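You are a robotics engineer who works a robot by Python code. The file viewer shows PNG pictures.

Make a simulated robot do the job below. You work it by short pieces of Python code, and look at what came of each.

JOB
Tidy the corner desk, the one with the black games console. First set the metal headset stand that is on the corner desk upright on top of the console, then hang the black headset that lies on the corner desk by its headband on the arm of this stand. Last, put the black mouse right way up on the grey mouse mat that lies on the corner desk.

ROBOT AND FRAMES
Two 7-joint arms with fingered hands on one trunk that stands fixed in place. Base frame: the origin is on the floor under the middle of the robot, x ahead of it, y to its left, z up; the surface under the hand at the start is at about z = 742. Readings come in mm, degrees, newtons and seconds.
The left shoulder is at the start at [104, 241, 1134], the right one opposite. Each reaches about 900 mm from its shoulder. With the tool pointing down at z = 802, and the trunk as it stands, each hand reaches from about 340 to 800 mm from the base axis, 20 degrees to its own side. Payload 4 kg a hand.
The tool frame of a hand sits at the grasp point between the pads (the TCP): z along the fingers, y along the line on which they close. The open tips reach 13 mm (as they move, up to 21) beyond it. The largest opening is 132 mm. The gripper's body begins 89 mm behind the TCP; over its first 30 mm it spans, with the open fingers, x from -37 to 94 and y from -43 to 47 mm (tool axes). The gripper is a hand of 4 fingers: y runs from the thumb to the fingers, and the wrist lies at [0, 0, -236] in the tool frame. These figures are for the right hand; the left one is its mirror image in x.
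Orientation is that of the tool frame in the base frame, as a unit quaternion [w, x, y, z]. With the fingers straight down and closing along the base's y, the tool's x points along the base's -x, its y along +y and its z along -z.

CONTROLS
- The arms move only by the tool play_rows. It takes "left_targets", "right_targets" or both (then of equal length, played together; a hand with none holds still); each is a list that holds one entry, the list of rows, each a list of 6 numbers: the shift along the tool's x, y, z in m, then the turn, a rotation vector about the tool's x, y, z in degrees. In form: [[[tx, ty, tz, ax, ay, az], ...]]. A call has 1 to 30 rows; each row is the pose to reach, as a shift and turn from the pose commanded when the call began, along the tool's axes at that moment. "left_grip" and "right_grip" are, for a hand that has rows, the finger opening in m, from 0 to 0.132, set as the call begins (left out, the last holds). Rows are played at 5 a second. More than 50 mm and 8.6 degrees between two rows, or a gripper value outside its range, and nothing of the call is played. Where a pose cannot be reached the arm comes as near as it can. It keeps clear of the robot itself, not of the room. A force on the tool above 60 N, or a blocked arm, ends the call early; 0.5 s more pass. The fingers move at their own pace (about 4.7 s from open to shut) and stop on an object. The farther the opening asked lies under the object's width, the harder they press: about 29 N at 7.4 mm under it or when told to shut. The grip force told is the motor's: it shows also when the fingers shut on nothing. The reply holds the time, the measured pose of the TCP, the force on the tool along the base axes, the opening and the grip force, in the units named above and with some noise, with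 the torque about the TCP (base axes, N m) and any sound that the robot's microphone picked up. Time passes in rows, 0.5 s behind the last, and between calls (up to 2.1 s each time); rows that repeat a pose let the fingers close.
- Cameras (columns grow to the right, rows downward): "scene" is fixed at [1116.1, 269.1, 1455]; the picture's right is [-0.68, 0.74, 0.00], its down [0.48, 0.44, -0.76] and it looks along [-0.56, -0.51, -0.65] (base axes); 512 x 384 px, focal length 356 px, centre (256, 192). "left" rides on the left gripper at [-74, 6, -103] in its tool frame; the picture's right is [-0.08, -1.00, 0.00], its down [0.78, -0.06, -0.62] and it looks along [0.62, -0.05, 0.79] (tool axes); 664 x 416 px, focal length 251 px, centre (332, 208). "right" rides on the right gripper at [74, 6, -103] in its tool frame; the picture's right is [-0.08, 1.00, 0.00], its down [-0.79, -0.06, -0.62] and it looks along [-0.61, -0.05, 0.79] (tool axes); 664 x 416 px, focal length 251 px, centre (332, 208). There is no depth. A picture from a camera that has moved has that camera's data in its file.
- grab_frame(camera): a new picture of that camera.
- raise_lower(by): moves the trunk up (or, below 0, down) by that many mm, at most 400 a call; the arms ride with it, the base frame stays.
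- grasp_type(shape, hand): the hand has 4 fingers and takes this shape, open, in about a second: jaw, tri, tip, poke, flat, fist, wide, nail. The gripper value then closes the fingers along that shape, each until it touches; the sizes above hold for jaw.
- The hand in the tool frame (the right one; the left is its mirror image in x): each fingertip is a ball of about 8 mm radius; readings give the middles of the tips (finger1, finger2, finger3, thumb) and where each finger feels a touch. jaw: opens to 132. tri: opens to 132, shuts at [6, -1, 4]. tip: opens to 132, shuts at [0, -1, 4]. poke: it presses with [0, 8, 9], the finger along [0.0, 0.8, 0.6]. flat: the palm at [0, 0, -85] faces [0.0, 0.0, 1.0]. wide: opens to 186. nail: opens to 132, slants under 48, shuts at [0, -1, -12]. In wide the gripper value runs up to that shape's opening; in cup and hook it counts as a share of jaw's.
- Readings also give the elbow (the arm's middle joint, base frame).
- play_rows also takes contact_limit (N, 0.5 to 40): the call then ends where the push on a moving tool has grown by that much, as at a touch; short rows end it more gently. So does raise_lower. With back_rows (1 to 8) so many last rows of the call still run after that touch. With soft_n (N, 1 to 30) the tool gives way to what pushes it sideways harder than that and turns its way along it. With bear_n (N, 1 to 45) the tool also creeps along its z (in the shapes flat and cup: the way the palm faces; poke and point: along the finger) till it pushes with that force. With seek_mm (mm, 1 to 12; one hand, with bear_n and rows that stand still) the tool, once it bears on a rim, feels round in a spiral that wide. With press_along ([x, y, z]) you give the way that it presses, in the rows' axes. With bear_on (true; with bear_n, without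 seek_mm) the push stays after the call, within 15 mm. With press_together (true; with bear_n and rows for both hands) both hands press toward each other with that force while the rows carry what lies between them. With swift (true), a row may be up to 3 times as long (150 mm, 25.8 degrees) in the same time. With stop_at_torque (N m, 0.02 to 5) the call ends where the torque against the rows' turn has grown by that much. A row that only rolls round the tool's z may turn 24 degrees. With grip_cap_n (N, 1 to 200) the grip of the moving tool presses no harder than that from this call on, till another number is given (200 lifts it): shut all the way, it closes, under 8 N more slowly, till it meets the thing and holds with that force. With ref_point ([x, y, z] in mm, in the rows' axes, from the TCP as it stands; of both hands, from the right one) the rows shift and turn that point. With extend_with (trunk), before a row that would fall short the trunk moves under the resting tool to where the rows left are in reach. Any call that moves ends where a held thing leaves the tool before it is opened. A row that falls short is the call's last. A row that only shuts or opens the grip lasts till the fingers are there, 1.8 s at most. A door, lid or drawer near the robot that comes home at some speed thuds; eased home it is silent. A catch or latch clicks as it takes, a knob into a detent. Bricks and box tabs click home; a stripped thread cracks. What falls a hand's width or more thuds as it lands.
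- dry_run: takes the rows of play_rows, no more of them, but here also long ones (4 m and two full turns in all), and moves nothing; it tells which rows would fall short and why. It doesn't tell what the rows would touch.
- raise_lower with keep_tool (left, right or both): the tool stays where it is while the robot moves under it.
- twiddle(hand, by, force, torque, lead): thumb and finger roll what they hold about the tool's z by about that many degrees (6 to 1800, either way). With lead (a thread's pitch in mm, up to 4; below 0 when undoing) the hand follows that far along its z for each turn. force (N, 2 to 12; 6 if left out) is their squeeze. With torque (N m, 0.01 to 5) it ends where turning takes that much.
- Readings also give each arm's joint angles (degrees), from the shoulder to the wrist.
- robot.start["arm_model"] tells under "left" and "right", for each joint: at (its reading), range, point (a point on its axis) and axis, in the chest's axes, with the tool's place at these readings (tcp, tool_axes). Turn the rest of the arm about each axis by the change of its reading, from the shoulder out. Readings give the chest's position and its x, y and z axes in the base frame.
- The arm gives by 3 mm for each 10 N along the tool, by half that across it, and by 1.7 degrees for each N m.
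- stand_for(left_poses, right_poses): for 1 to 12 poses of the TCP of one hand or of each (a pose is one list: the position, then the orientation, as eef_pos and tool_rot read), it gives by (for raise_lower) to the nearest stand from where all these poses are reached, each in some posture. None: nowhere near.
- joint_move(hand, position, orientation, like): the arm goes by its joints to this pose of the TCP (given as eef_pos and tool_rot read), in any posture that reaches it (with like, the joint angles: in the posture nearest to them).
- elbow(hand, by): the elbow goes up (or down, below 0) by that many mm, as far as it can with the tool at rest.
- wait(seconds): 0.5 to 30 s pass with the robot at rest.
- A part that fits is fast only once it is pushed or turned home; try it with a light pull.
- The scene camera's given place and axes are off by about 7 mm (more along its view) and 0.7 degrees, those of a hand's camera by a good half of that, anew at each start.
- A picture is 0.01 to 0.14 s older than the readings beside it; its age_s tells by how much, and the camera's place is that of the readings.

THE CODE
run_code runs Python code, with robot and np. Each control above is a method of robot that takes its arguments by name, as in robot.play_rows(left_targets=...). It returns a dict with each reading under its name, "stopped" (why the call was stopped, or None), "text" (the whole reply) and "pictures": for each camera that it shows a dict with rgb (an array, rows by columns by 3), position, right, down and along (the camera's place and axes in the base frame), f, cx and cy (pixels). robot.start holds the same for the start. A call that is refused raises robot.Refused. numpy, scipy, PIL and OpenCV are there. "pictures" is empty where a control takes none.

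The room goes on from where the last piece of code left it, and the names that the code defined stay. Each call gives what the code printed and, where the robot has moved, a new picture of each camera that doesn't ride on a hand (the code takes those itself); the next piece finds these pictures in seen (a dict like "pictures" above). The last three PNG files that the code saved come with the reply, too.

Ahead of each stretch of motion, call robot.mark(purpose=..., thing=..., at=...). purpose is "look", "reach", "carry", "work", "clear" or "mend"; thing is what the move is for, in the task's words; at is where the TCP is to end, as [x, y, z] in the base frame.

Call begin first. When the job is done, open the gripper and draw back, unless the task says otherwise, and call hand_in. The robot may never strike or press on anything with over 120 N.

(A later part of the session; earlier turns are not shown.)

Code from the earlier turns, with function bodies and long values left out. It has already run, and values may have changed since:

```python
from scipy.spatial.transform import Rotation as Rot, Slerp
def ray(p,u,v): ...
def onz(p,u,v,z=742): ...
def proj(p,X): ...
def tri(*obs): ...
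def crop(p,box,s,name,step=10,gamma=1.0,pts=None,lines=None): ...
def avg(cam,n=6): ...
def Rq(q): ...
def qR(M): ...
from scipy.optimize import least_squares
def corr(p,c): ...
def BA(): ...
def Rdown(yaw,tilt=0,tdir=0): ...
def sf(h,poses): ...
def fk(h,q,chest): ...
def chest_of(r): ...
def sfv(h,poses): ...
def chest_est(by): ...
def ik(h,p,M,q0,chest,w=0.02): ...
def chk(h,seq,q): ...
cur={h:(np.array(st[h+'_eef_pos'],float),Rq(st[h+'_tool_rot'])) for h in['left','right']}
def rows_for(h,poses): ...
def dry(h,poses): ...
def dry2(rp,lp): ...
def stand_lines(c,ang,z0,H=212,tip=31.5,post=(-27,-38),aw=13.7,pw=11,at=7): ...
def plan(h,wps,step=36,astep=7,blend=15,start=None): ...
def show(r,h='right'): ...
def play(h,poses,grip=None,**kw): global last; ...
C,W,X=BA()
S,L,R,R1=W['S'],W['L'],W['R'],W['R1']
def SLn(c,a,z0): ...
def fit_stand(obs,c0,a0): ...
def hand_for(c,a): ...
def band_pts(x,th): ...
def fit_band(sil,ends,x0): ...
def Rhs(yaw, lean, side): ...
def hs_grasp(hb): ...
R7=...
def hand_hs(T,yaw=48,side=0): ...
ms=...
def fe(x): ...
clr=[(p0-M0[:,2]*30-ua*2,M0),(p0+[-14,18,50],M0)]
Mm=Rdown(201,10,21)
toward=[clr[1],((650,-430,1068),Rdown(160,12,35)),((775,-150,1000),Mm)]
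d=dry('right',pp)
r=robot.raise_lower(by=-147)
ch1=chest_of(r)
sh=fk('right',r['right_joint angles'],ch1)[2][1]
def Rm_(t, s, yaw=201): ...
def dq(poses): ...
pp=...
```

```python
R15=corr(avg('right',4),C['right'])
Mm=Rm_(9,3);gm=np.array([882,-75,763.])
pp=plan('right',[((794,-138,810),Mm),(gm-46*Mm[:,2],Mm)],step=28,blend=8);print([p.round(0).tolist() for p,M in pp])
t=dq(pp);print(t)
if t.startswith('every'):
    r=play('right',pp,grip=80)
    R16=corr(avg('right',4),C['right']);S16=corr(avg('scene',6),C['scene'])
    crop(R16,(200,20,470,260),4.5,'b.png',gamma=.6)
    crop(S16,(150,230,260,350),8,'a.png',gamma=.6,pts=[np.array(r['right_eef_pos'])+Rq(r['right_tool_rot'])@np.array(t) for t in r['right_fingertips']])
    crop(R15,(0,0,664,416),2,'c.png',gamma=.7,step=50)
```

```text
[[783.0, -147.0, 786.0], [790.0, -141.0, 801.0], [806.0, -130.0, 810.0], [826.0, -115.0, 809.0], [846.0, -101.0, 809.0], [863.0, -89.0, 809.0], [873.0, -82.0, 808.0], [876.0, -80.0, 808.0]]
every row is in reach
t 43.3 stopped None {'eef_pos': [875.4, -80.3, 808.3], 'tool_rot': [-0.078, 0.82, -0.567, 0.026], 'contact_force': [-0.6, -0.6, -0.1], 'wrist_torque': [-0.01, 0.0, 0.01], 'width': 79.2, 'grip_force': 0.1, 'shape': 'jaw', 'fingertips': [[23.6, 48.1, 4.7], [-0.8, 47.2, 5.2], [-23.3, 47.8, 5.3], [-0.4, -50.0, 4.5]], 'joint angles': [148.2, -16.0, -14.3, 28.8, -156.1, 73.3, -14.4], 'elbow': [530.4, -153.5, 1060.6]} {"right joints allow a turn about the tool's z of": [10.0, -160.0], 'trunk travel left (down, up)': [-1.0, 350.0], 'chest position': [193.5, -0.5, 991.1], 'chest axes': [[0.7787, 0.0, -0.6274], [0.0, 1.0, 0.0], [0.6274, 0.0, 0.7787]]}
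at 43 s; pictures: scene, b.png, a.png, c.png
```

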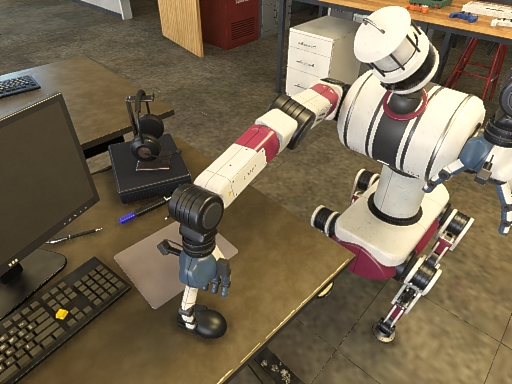

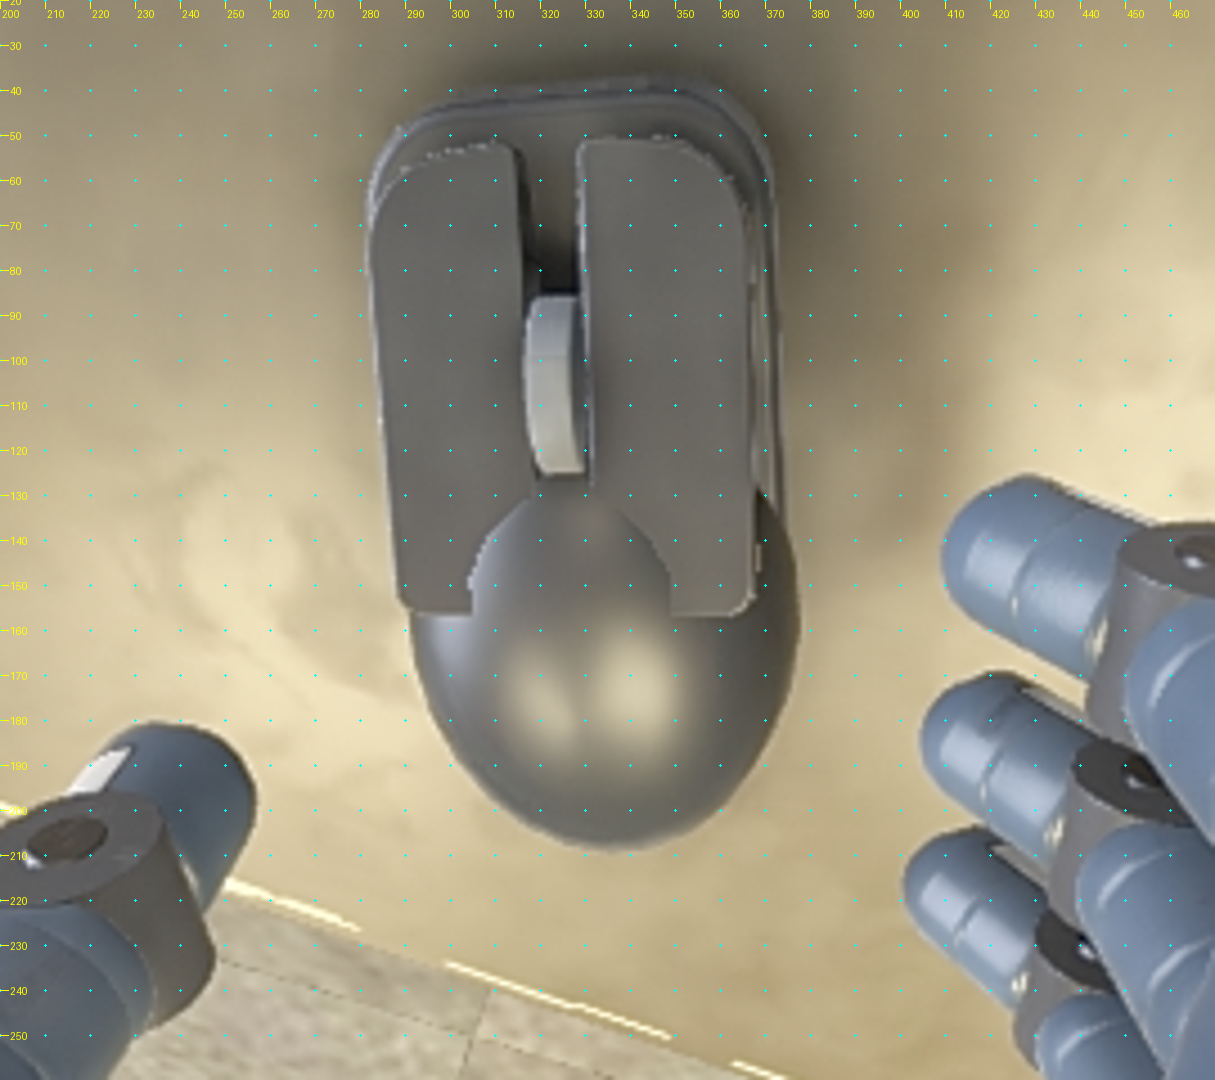

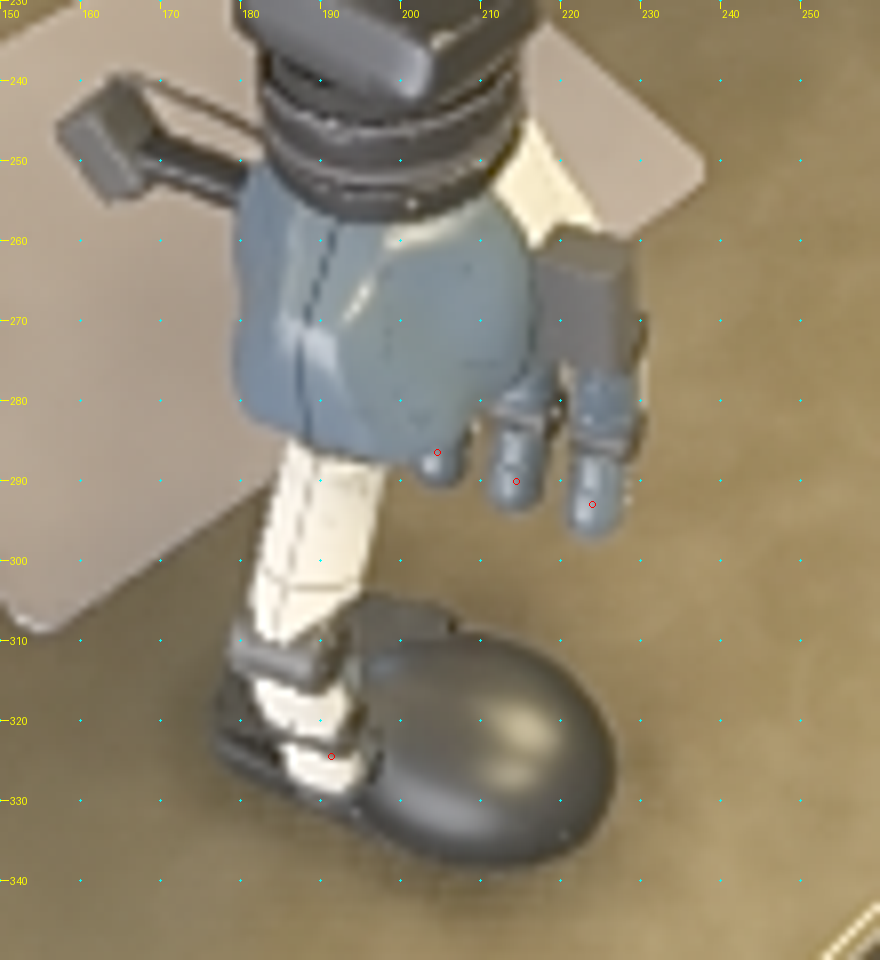

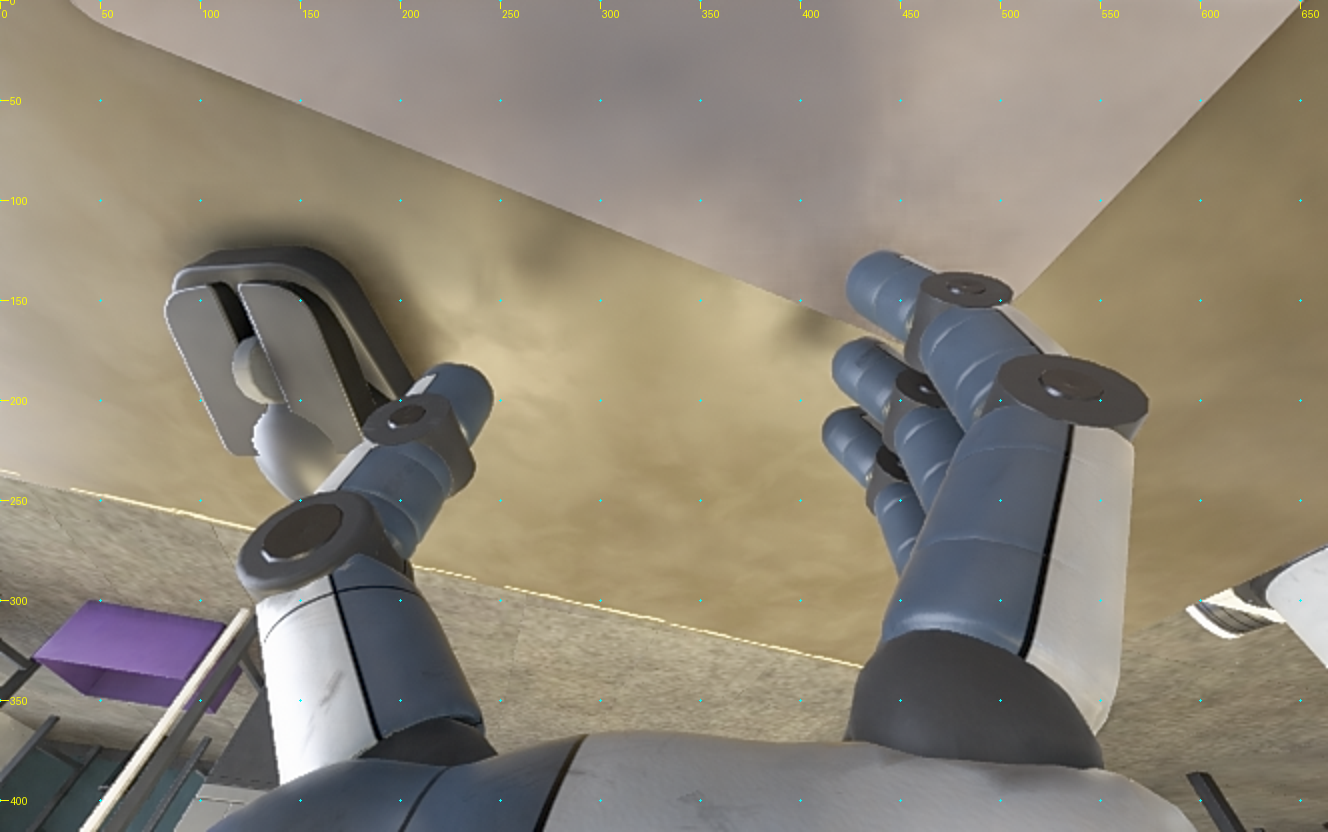

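```python
ms0=list(ms)
ms=ms0+[(R16,u,v) for u,v in[(292,165),(297,181),(305,194),(318,204.5),(335,209),(350,206),(362,197),(372,181),(377.5,162),(376.5,146)]]
s=least_squares(fe,[878,-62,758,112,40,31,19]);me=s.x;print(me,s.fun.round(1))
print('btn front',tri((R16,328.8,51.7),(R15,119.5,142.8)),tri((R16,313.5,52),(R15,108,142)),'rearL',tri((R16,290,155.5),(R15,114,226.5)),'rearR',tri((R16,365.5,155.5),(S,206,306),(R7,209.3,172)))
a=[onz(R16,u,v,752) for u,v in[(281.5,65),(372,65),(374,125),(322,39)]];print(a)
print('base edge',onz(R15,175,140,741),onz(R15,204,184,741),onz(R16,372,65,741),onz(R16,374.5,125,741))
for z in(741,744,747): print(z,'mat edge',onz(R15,200,76,z),onz(R15,400,154,z),onz(R15,600,53,z))
print([onz(S,u,v,744) for u,v in[(193.2,210.8),(112.8,256.7),(154,310.5),(240,251.5)]])
```

```text
[879.22 -67.04 753.82 111.78  39.71  30.05  25.67] [-0.   0.7  0.3  0.7  0.9 -0.  -0.7 -1.1 -0.5 -0.5  0.1  0.9  0.7 -1.7
 -2.5 -1.7 -1.6 -1.3  2.1  1.7  0.9  1.1  1.3  0.9  0.3 -0.2 -0.9 -1.1
 -0.1  0.  -0. ]
btn front (array([ 901.3, -131.5,  756.1]), [0.7, 0.7]) (array([ 909.4, -128.4,  754. ]), [0.7, 0.7]) rearL (array([909.2, -72.6, 771.1]), [1.6, 1.6]) rearR (array([862.5, -90.8, 773.1]), [1.9, 1.2, 1.5])
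[array([ 925.9 , -115.57,  752.  ]), array([ 876.63, -131.07,  752.  ]), array([862.83, -99.84, 752.  ]), array([ 906.29, -134.59,  752.  ])]
base edge [ 879.17 -133.25  741.  ] [ 863.21 -103.25  741.  ] [ 876.05 -128.84  741.  ] [860.96 -95.52 741.  ]
741 mat edge [ 861.73 -176.28  741.  ] [ 743.33 -166.24  741.  ] [ 679.47 -241.4   741.  ]
744 mat edge [ 860.39 -177.43  744.  ] [ 744.52 -167.61  744.  ] [ 682.02 -241.16  744.  ]
747 mat edge [ 859.04 -178.58  747.  ] [ 745.7  -168.97  747.  ] [ 684.57 -240.92  747.  ]
[array([ 668.46, -367.36,  744.  ]), array([ 916.71, -385.57,  744.  ]), array([ 936.38, -183.47,  744.  ]), array([ 686.02, -161.4 ,  744.  ])]
at 43 s; pictures: none, as the robot has not moved
```

```python
gm=np.array([880.8,-72.7,765.])
pp=plan('right',[(gm,Mm)],step=18);t=dq(pp+[(gm-[0,0,2.5],Mm)]);print(t)
if t.startswith('every'):
    r=play('right',pp)
    tp=[np.array(r['right_eef_pos'])+Rq(r['right_tool_rot'])@np.array(t) for t in r['right_fingertips']];print(tp)
    R17=corr(avg('right',4),C['right']);S17=corr(avg('scene',6),C['scene'])
    crop(R17,(200,20,470,280),4.3,'b.png',gamma=.7)
    crop(S17,(150,250,260,360),8,'a.png',gamma=.6,pts=tp)
```

```text
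every row is in reach
t 44.7 stopped None {'eef_pos': [879.7, -71.7, 765.8], 'tool_rot': [-0.078, 0.82, -0.567, 0.025], 'contact_force': [-0.3, 1.5, 1.0], 'wrist_torque': [-0.01, 0.01, -0.03], 'width': 78.9, 'grip_force': 0.1, 'shape': 'jaw', 'fingertips': [[23.6, 48.1, 4.7], [-0.8, 47.2, 5.2], [-23.3, 47.8, 5.3], [-0.4, -50.0, 4.5]], 'touch': [[27.6, 49.5, 13.4], None, None, None], 'joint angles': [141.6, -16.1, -15.9, 23.4, -155.9, 72.1, -13.1], 'elbow': [535.5, -153.5, 1025.0]} {"right joints allow a turn about the tool's z of": [0.0, -160.0], 'trunk travel left (down, up)': [-1.0, 350.0], 'chest position': [193.2, -0.5, 991.3], 'chest axes': [[0.7791, 0.0, -0.627], [0.0, 1.0, 0.0], [0.627, 0.0, 0.7791]]}
[array([ 844.2 , -109.86,  752.53]), array([836.41, -86.73, 753.34]), array([827.85, -65.93, 754.21]), array([926.41, -53.62, 769.19])]
at 45 s; pictures: scene, b.png, a.png
```

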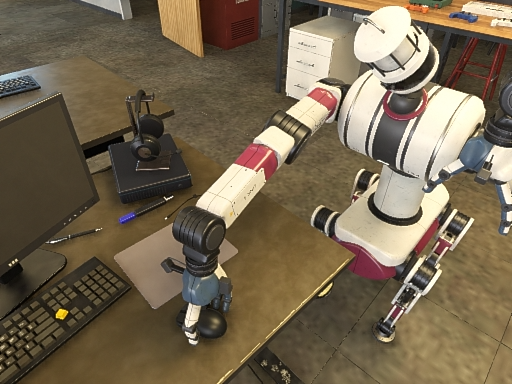

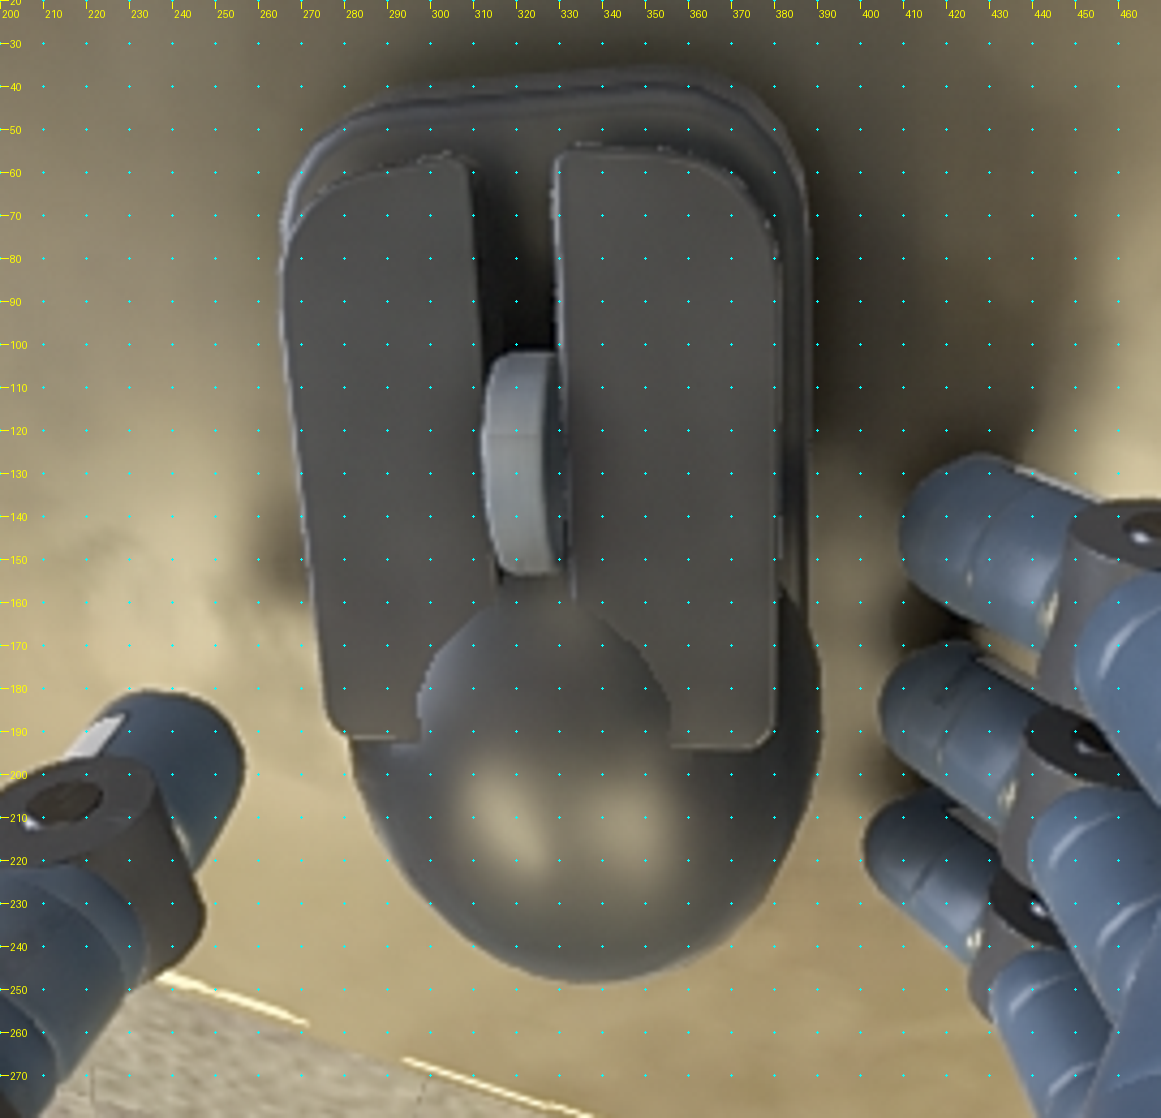

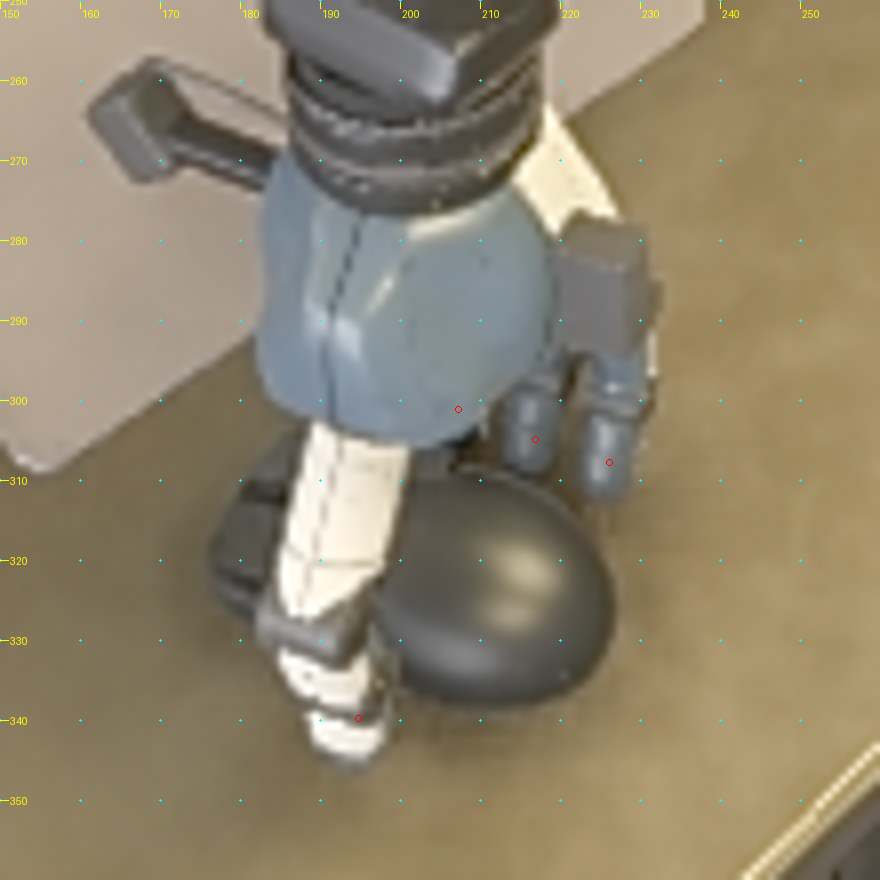

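```python
g3=np.array([880.5,-70.8,763.8]);Mm2=Rm_(8.6,1)
pp=[(gm+(g3-gm)*k,Rm_(9-.4*k,3-2*k)) for k in(.3,.6,.85,1,1,1,1)];t=dq(pp);print(t)
if t.startswith('every'):
    r=play('right',pp,grip=40,grip_cap_n=12)
    tp=[np.array(r['right_eef_pos'])+Rq(r['right_tool_rot'])@np.array(t) for t in r['right_fingertips']];print(tp)
    R18=corr(avg('right',4),C['right']);S18=corr(avg('scene',6),C['scene'])
    crop(R18,(200,20,470,280),4.3,'b.png',gamma=.7)
    crop(S18,(150,250,260,360),8,'a.png',gamma=.6)
```

```text
every row is in reach
t 46.2 stopped None {'eef_pos': [880.9, -70.9, 763.2], 'tool_rot': [-0.067, 0.821, -0.566, 0.034], 'contact_force': [-0.2, 0.1, 0.3], 'mean force': [-0.06, -0.18, -0.3], 'wrist_torque': [0.03, 0.0, 0.0], 'width': 52.9, 'grip_force': 12.1, 'shape': 'jaw', 'fingertips': [[24.0, 33.0, 5.1], [-0.1, 35.8, 5.1], [-22.7, 31.6, 5.5], [0.8, -37.0, 2.8]], 'touch': [[22.9, 26.5, 5.4], [-0.7, 29.6, 6.0], [-21.0, 25.9, 5.0], [-1.0, -30.4, 3.8]], 'joint angles': [140.3, -16.7, -17.2, 20.9, -156.8, 73.3, -11.6], 'elbow': [536.8, -152.1, 1015.2]} {"right joints allow a turn about the tool's z of": [10.0, -160.0], 'trunk travel left (down, up)': [-1.0, 350.0], 'chest position': [193.4, -0.5, 991.1], 'chest axes': [[0.7788, 0.0, -0.6273], [0.0, 1.0, 0.0], [0.6273, 0.0, 0.7788]]}
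[array([ 859.62, -104.51,  752.78]), array([848.43, -82.98, 752.84]), array([844.3 , -60.38, 753.52]), array([915.77, -58.48, 765.91])]
at 46 s; pictures: scene, b.png, a.png
```

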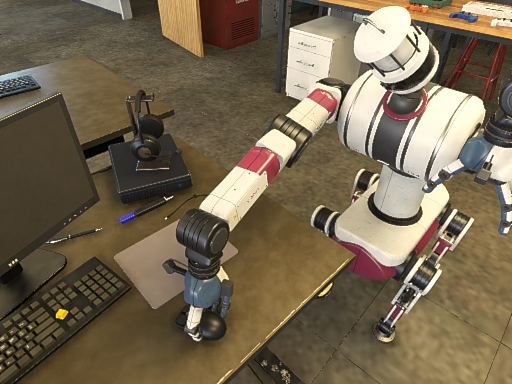

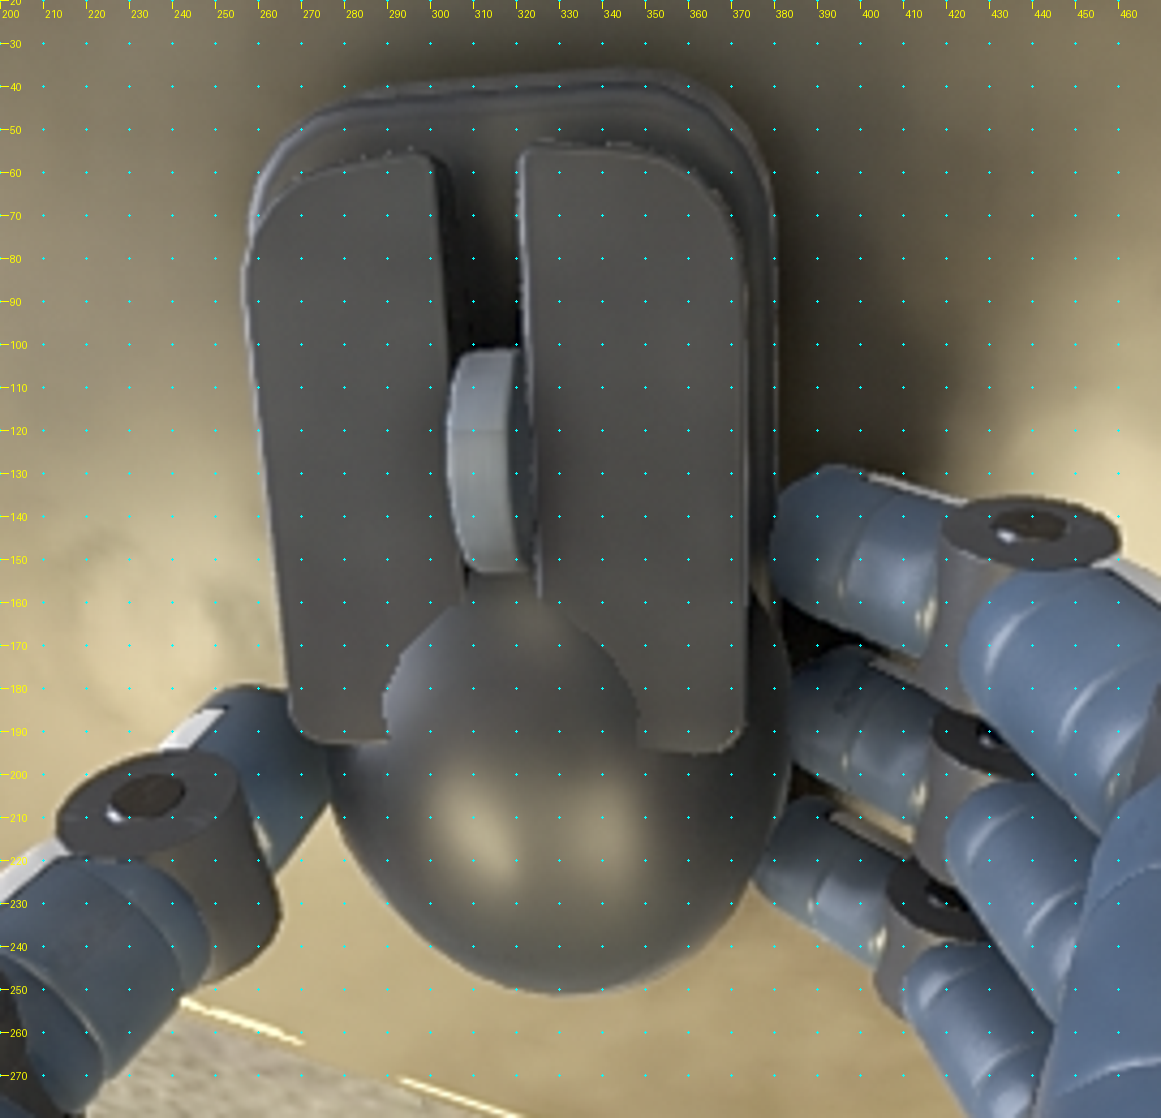

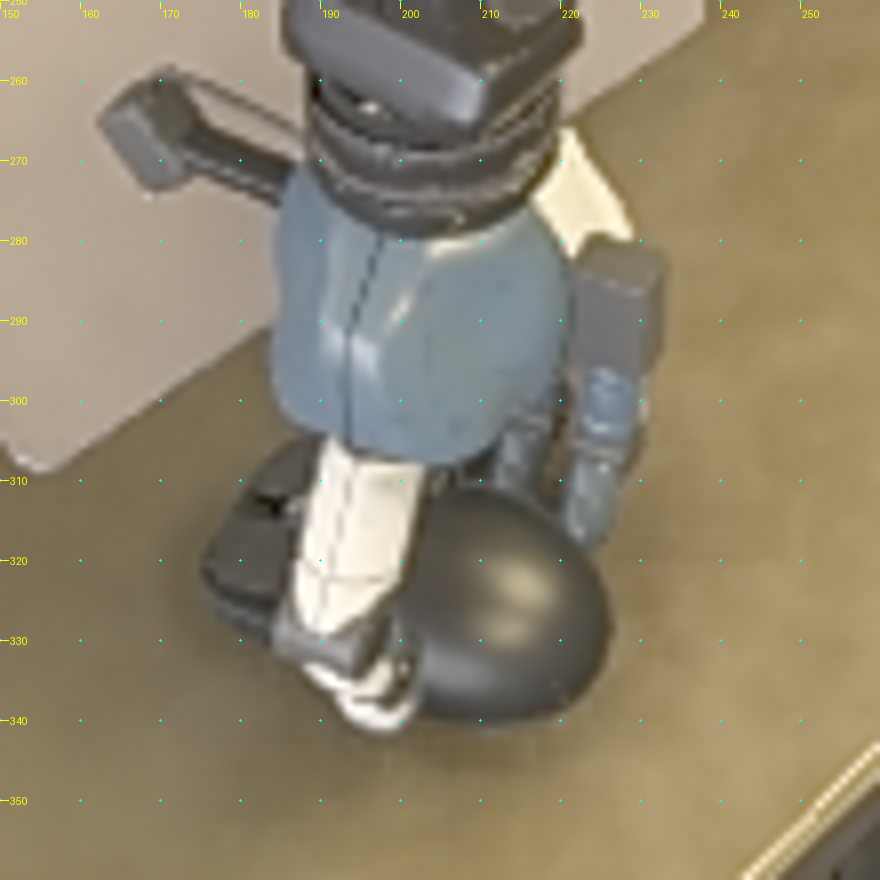

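```python
Mp=Rot.from_euler('Z',-20,degrees=True).as_matrix()@Mm2
pm=np.array([800,-264.5,766.])
pp=plan('right',[(g3+[-8,-10,26],Mm2),(pm+[5,12,24],Mp),(pm+[0,0,8],Mp)],step=28,blend=8);t=dq(pp+[(pm,Mp),(pm-Mp[:,2]*40,Mp)]);print(len(pp),t)
if t.startswith('every'):
    robot.mark(purpose='carry',thing='black mouse',at=pm.tolist())
    r=play('right',pp)
    R19=corr(avg('right',4),C['right']);S19=corr(avg('scene',6),C['scene'])
    crop(R19,(0,0,664,416),2,'b.png',gamma=.7,step=50)
    crop(S19,(100,180,260,330),6,'a.png',gamma=.7)
```

```text
11 every row is in reach
t 49.0 stopped None {'eef_pos': [799.4, -264.1, 772.5], 'tool_rot': [-0.057, 0.709, -0.701, 0.046], 'contact_force': [0.5, 0.1, -1.1], 'wrist_torque': [0.01, 0.02, 0.0], 'width': 53.0, 'grip_force': 11.7, 'shape': 'jaw', 'fingertips': [[24.0, 33.0, 5.1], [-0.1, 35.8, 5.1], [-22.7, 31.6, 5.5], [0.8, -37.0, 2.8]], 'touch': [[22.9, 27.4, 5.8], [-1.3, 29.6, 5.9], [-20.7, 25.7, 5.3], [-1.4, -29.5, 3.3]], 'joint angles': [165.3, -12.0, -21.7, 76.2, -145.5, 49.7, -24.7], 'elbow': [495.9, -178.5, 1157.7]} {"right joints allow a turn about the tool's z of": [40.0, -150.0], 'trunk travel left (down, up)': [-1.0, 350.0], 'chest position': [193.4, -0.6, 991.3], 'chest axes': [[0.7791, 0.0, -0.6269], [0.0, 1.0, 0.0001], [0.6269, -0.0001, 0.7791]]}
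at 49 s; pictures: scene, b.png, a.png
```

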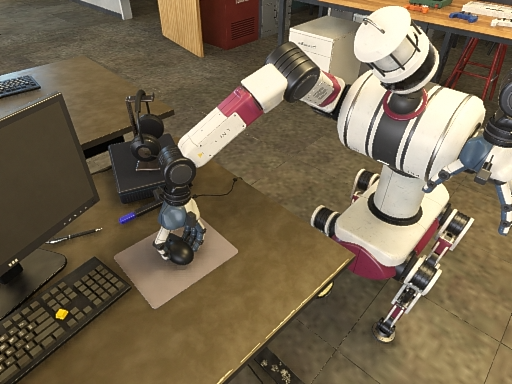

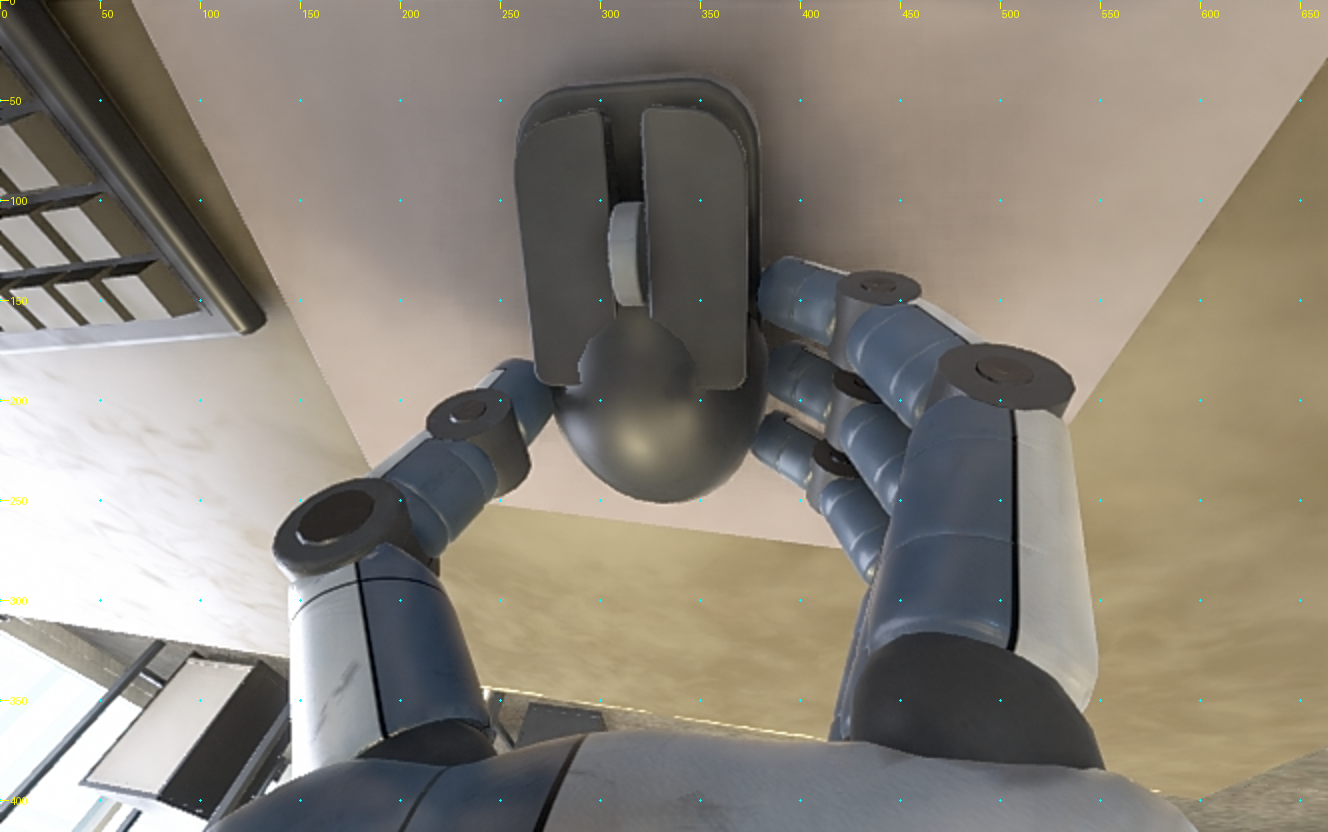

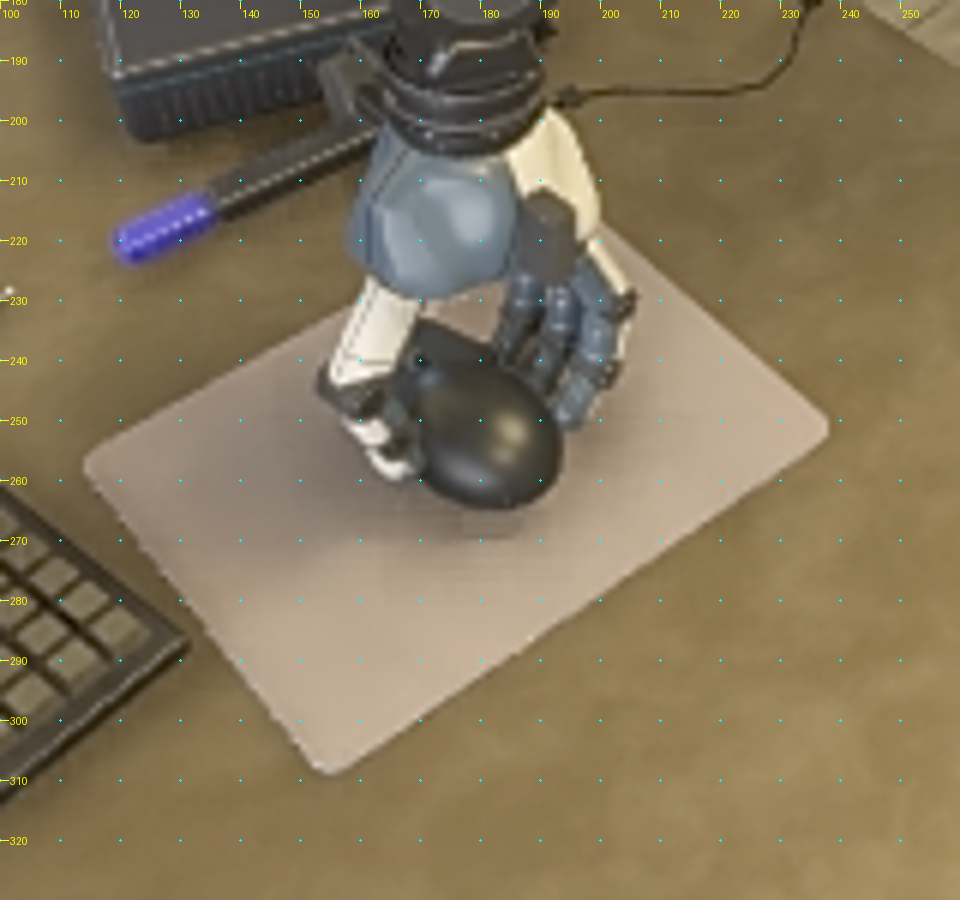

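```python
p0,M0=cur['right']
r=play('right',[(p0-[0,0,d],M0) for d in(2.5,4.5,6,7,8,9)],contact_limit=2.5)
```

```text
cur from measurement
t 51.0 stopped stopped in row 6 (right hand): the force on the tool changed by as much as was asked; the commanded pose now lies on the row's line, as far along as the tool got {'eef_pos': [798.6, -264.8, 765.2], 'tool_rot': [-0.057, 0.709, -0.701, 0.046], 'contact_force': [-0.2, 1.5, 0.0], 'wrist_torque': [0.02, 0.04, 0.0], 'width': 53.0, 'grip_force': 12.1, 'shape': 'jaw', 'fingertips': [[24.0, 33.0, 5.1], [-0.1, 35.8, 5.1], [-22.7, 31.6, 5.5], [0.8, -37.0, 2.8]], 'touch': [[23.2, 27.2, 6.2], [-1.1, 28.7, 5.9], [-21.5, 25.8, 4.4], [-1.4, -30.3, 3.5]], 'joint angles': [164.4, -12.0, -21.7, 76.0, -145.2, 49.1, -24.8], 'elbow': [500.0, -182.5, 1151.2]} {"right joints allow a turn about the tool's z of": [40.0, -150.0], 'trunk travel left (down, up)': [-1.0, 350.0], 'chest position': [193.2, -0.5, 991.3], 'chest axes': [[0.7792, 0.0, -0.6268], [0.0, 1.0, 0.0], [0.6268, 0.0, 0.7792]], 'stopped in row 6 (right hand)': "the force on the tool changed by as much as was asked; the commanded pose now lies on the row's line, as far along as the tool got"}
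at 51 s; pictures: scene
```

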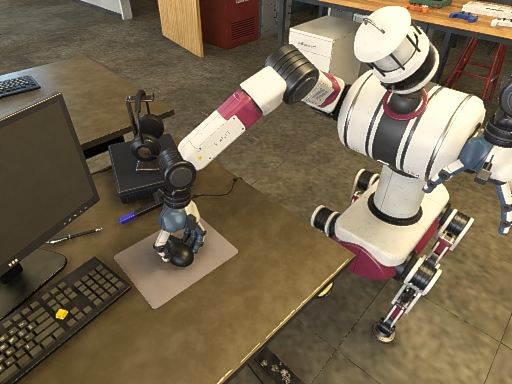

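```python
p0,M0=cur['right']
op=[(p0+[0,0,d],M0) for d in(1,2,3,3.5,4)]
best=None
for tgt,M in [((795,-262,885),M0),((815,-255,885),M0),((830,-245,885),M0),((800,-262,810),M0)]:
    pp=op+plan('right',[(p0+[-1,0,38],M0),(tgt,M)],step=28,blend=6,start=op[-1]);t=dq(pp);print(tgt,t)
    if t.startswith('every'): best=pp;break
if best:
    robot.mark(purpose='clear',thing='black mouse',at=list(tgt))
    r=play('right',best,grip=95)
    R20=corr(avg('right',4),C['right']);S20=corr(avg('scene',6),C['scene'])
    crop(R20,(0,0,664,416),2,'b.png',gamma=.7,step=50)
    crop(S20,(0,60,380,384),3.6,'a.png',gamma=.7,step=50)
```

```text
(795, -262, 885) right hand would fall short: row 10, 11, 12 (row 10: the arm would meet the robot's body; short by 21.0 mm and 0.0 degrees
(815, -255, 885) every row is in reach
t 53.9 stopped None {'eef_pos': [816.7, -255.1, 885.0], 'tool_rot': [-0.057, 0.709, -0.701, 0.046], 'contact_force': [-0.4, 0.7, -0.6], 'wrist_torque': [0.01, -0.02, -0.04], 'width': 93.3, 'grip_force': 0.1, 'shape': 'jaw', 'fingertips': [[23.3, 56.2, 5.2], [-0.1, 54.2, 4.2], [-22.7, 54.3, 5.9], [-0.7, -57.0, 4.0]], 'joint angles': [169.7, -14.2, -28.5, 65.0, -144.7, 66.9, -20.9], 'elbow': [481.6, -170.8, 1176.3]} {"right joints allow a turn about the tool's z of": [20.0, -150.0], 'trunk travel left (down, up)': [-1.0, 350.0], 'chest position': [193.5, -0.5, 991.0], 'chest axes': [[0.7785, 0.0, -0.6276], [0.0, 1.0, 0.0], [0.6276, 0.0, 0.7785]]}
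at 54 s; pictures: scene, b.png, a.png
```

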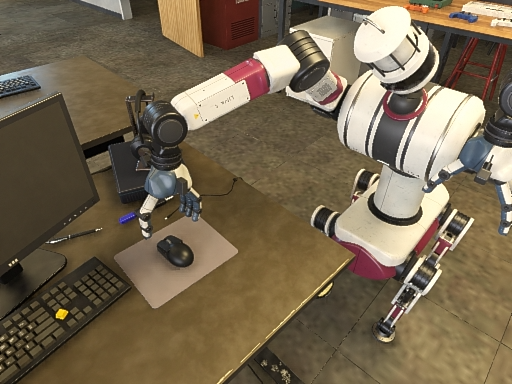

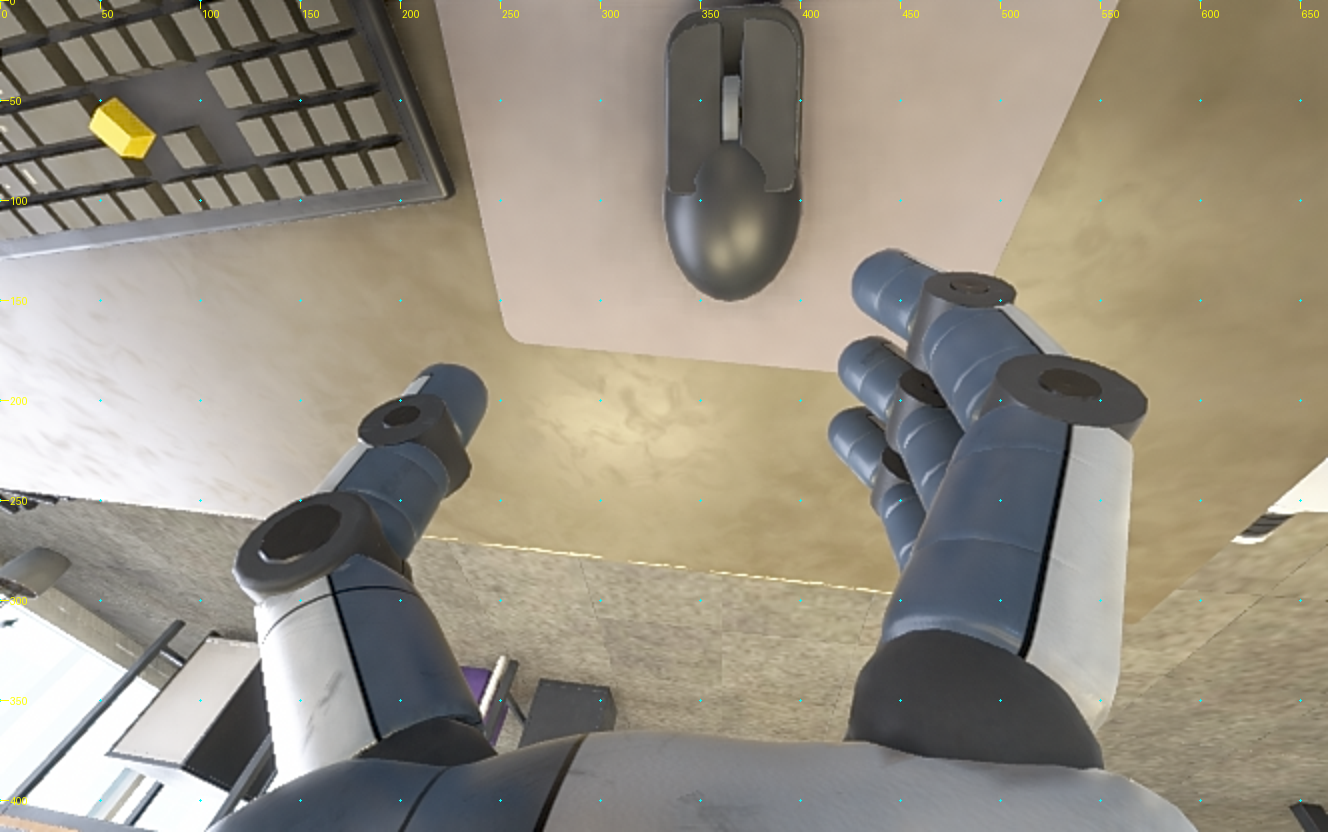

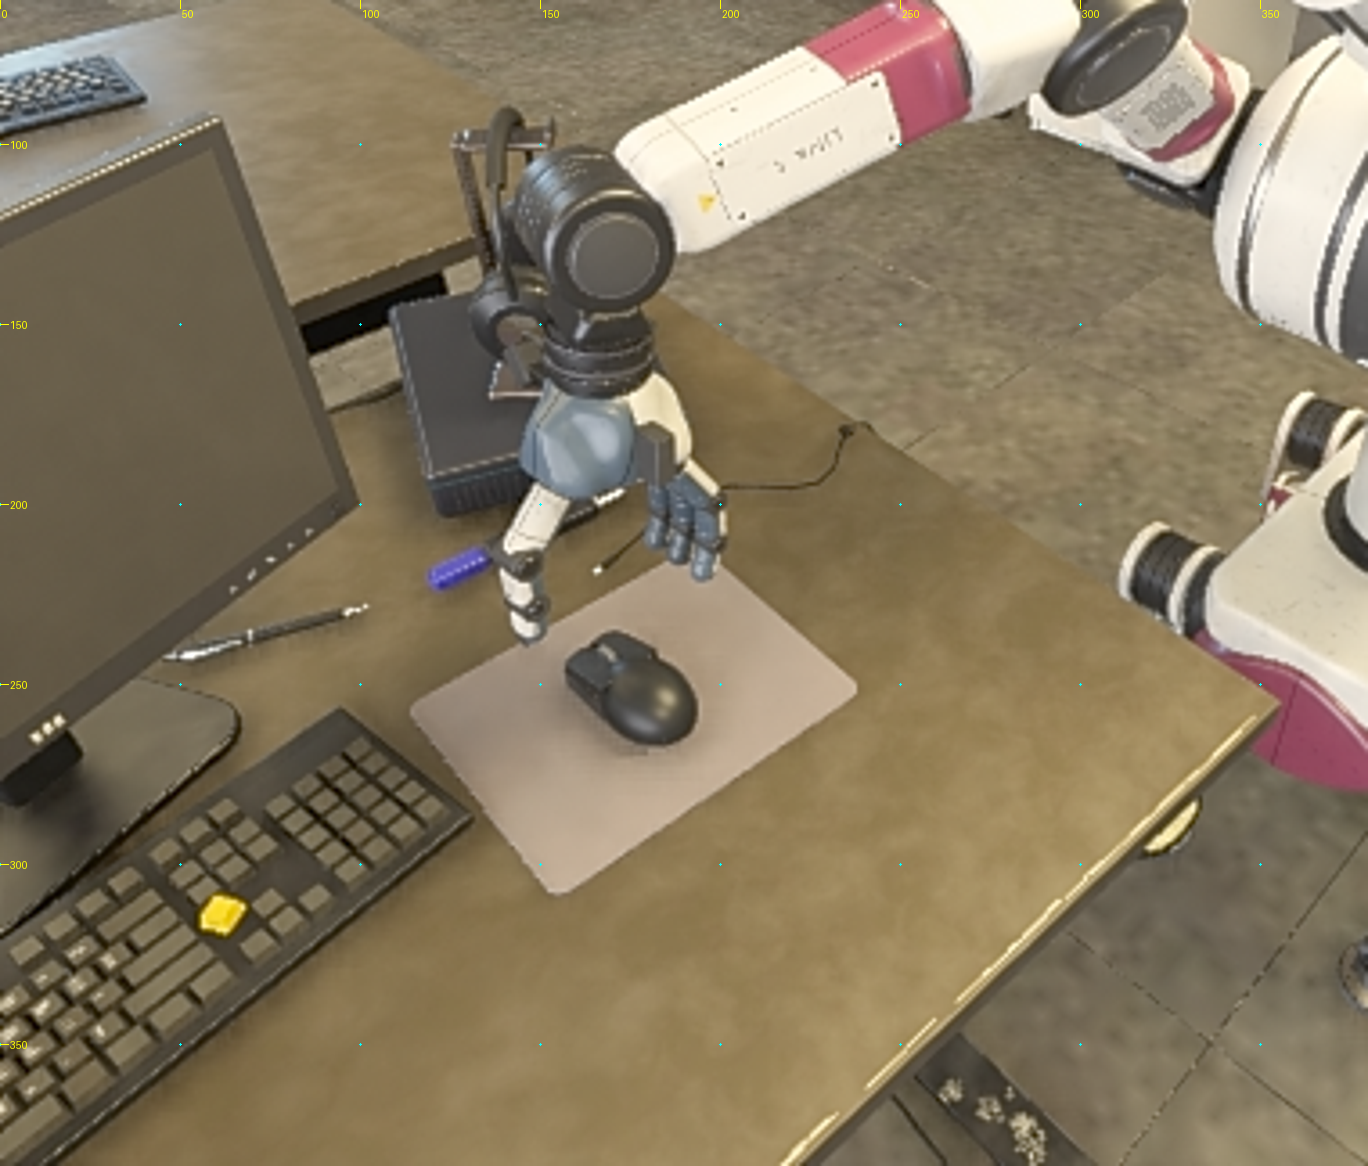

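Request:
hand_in()

```text
Handed in.
```

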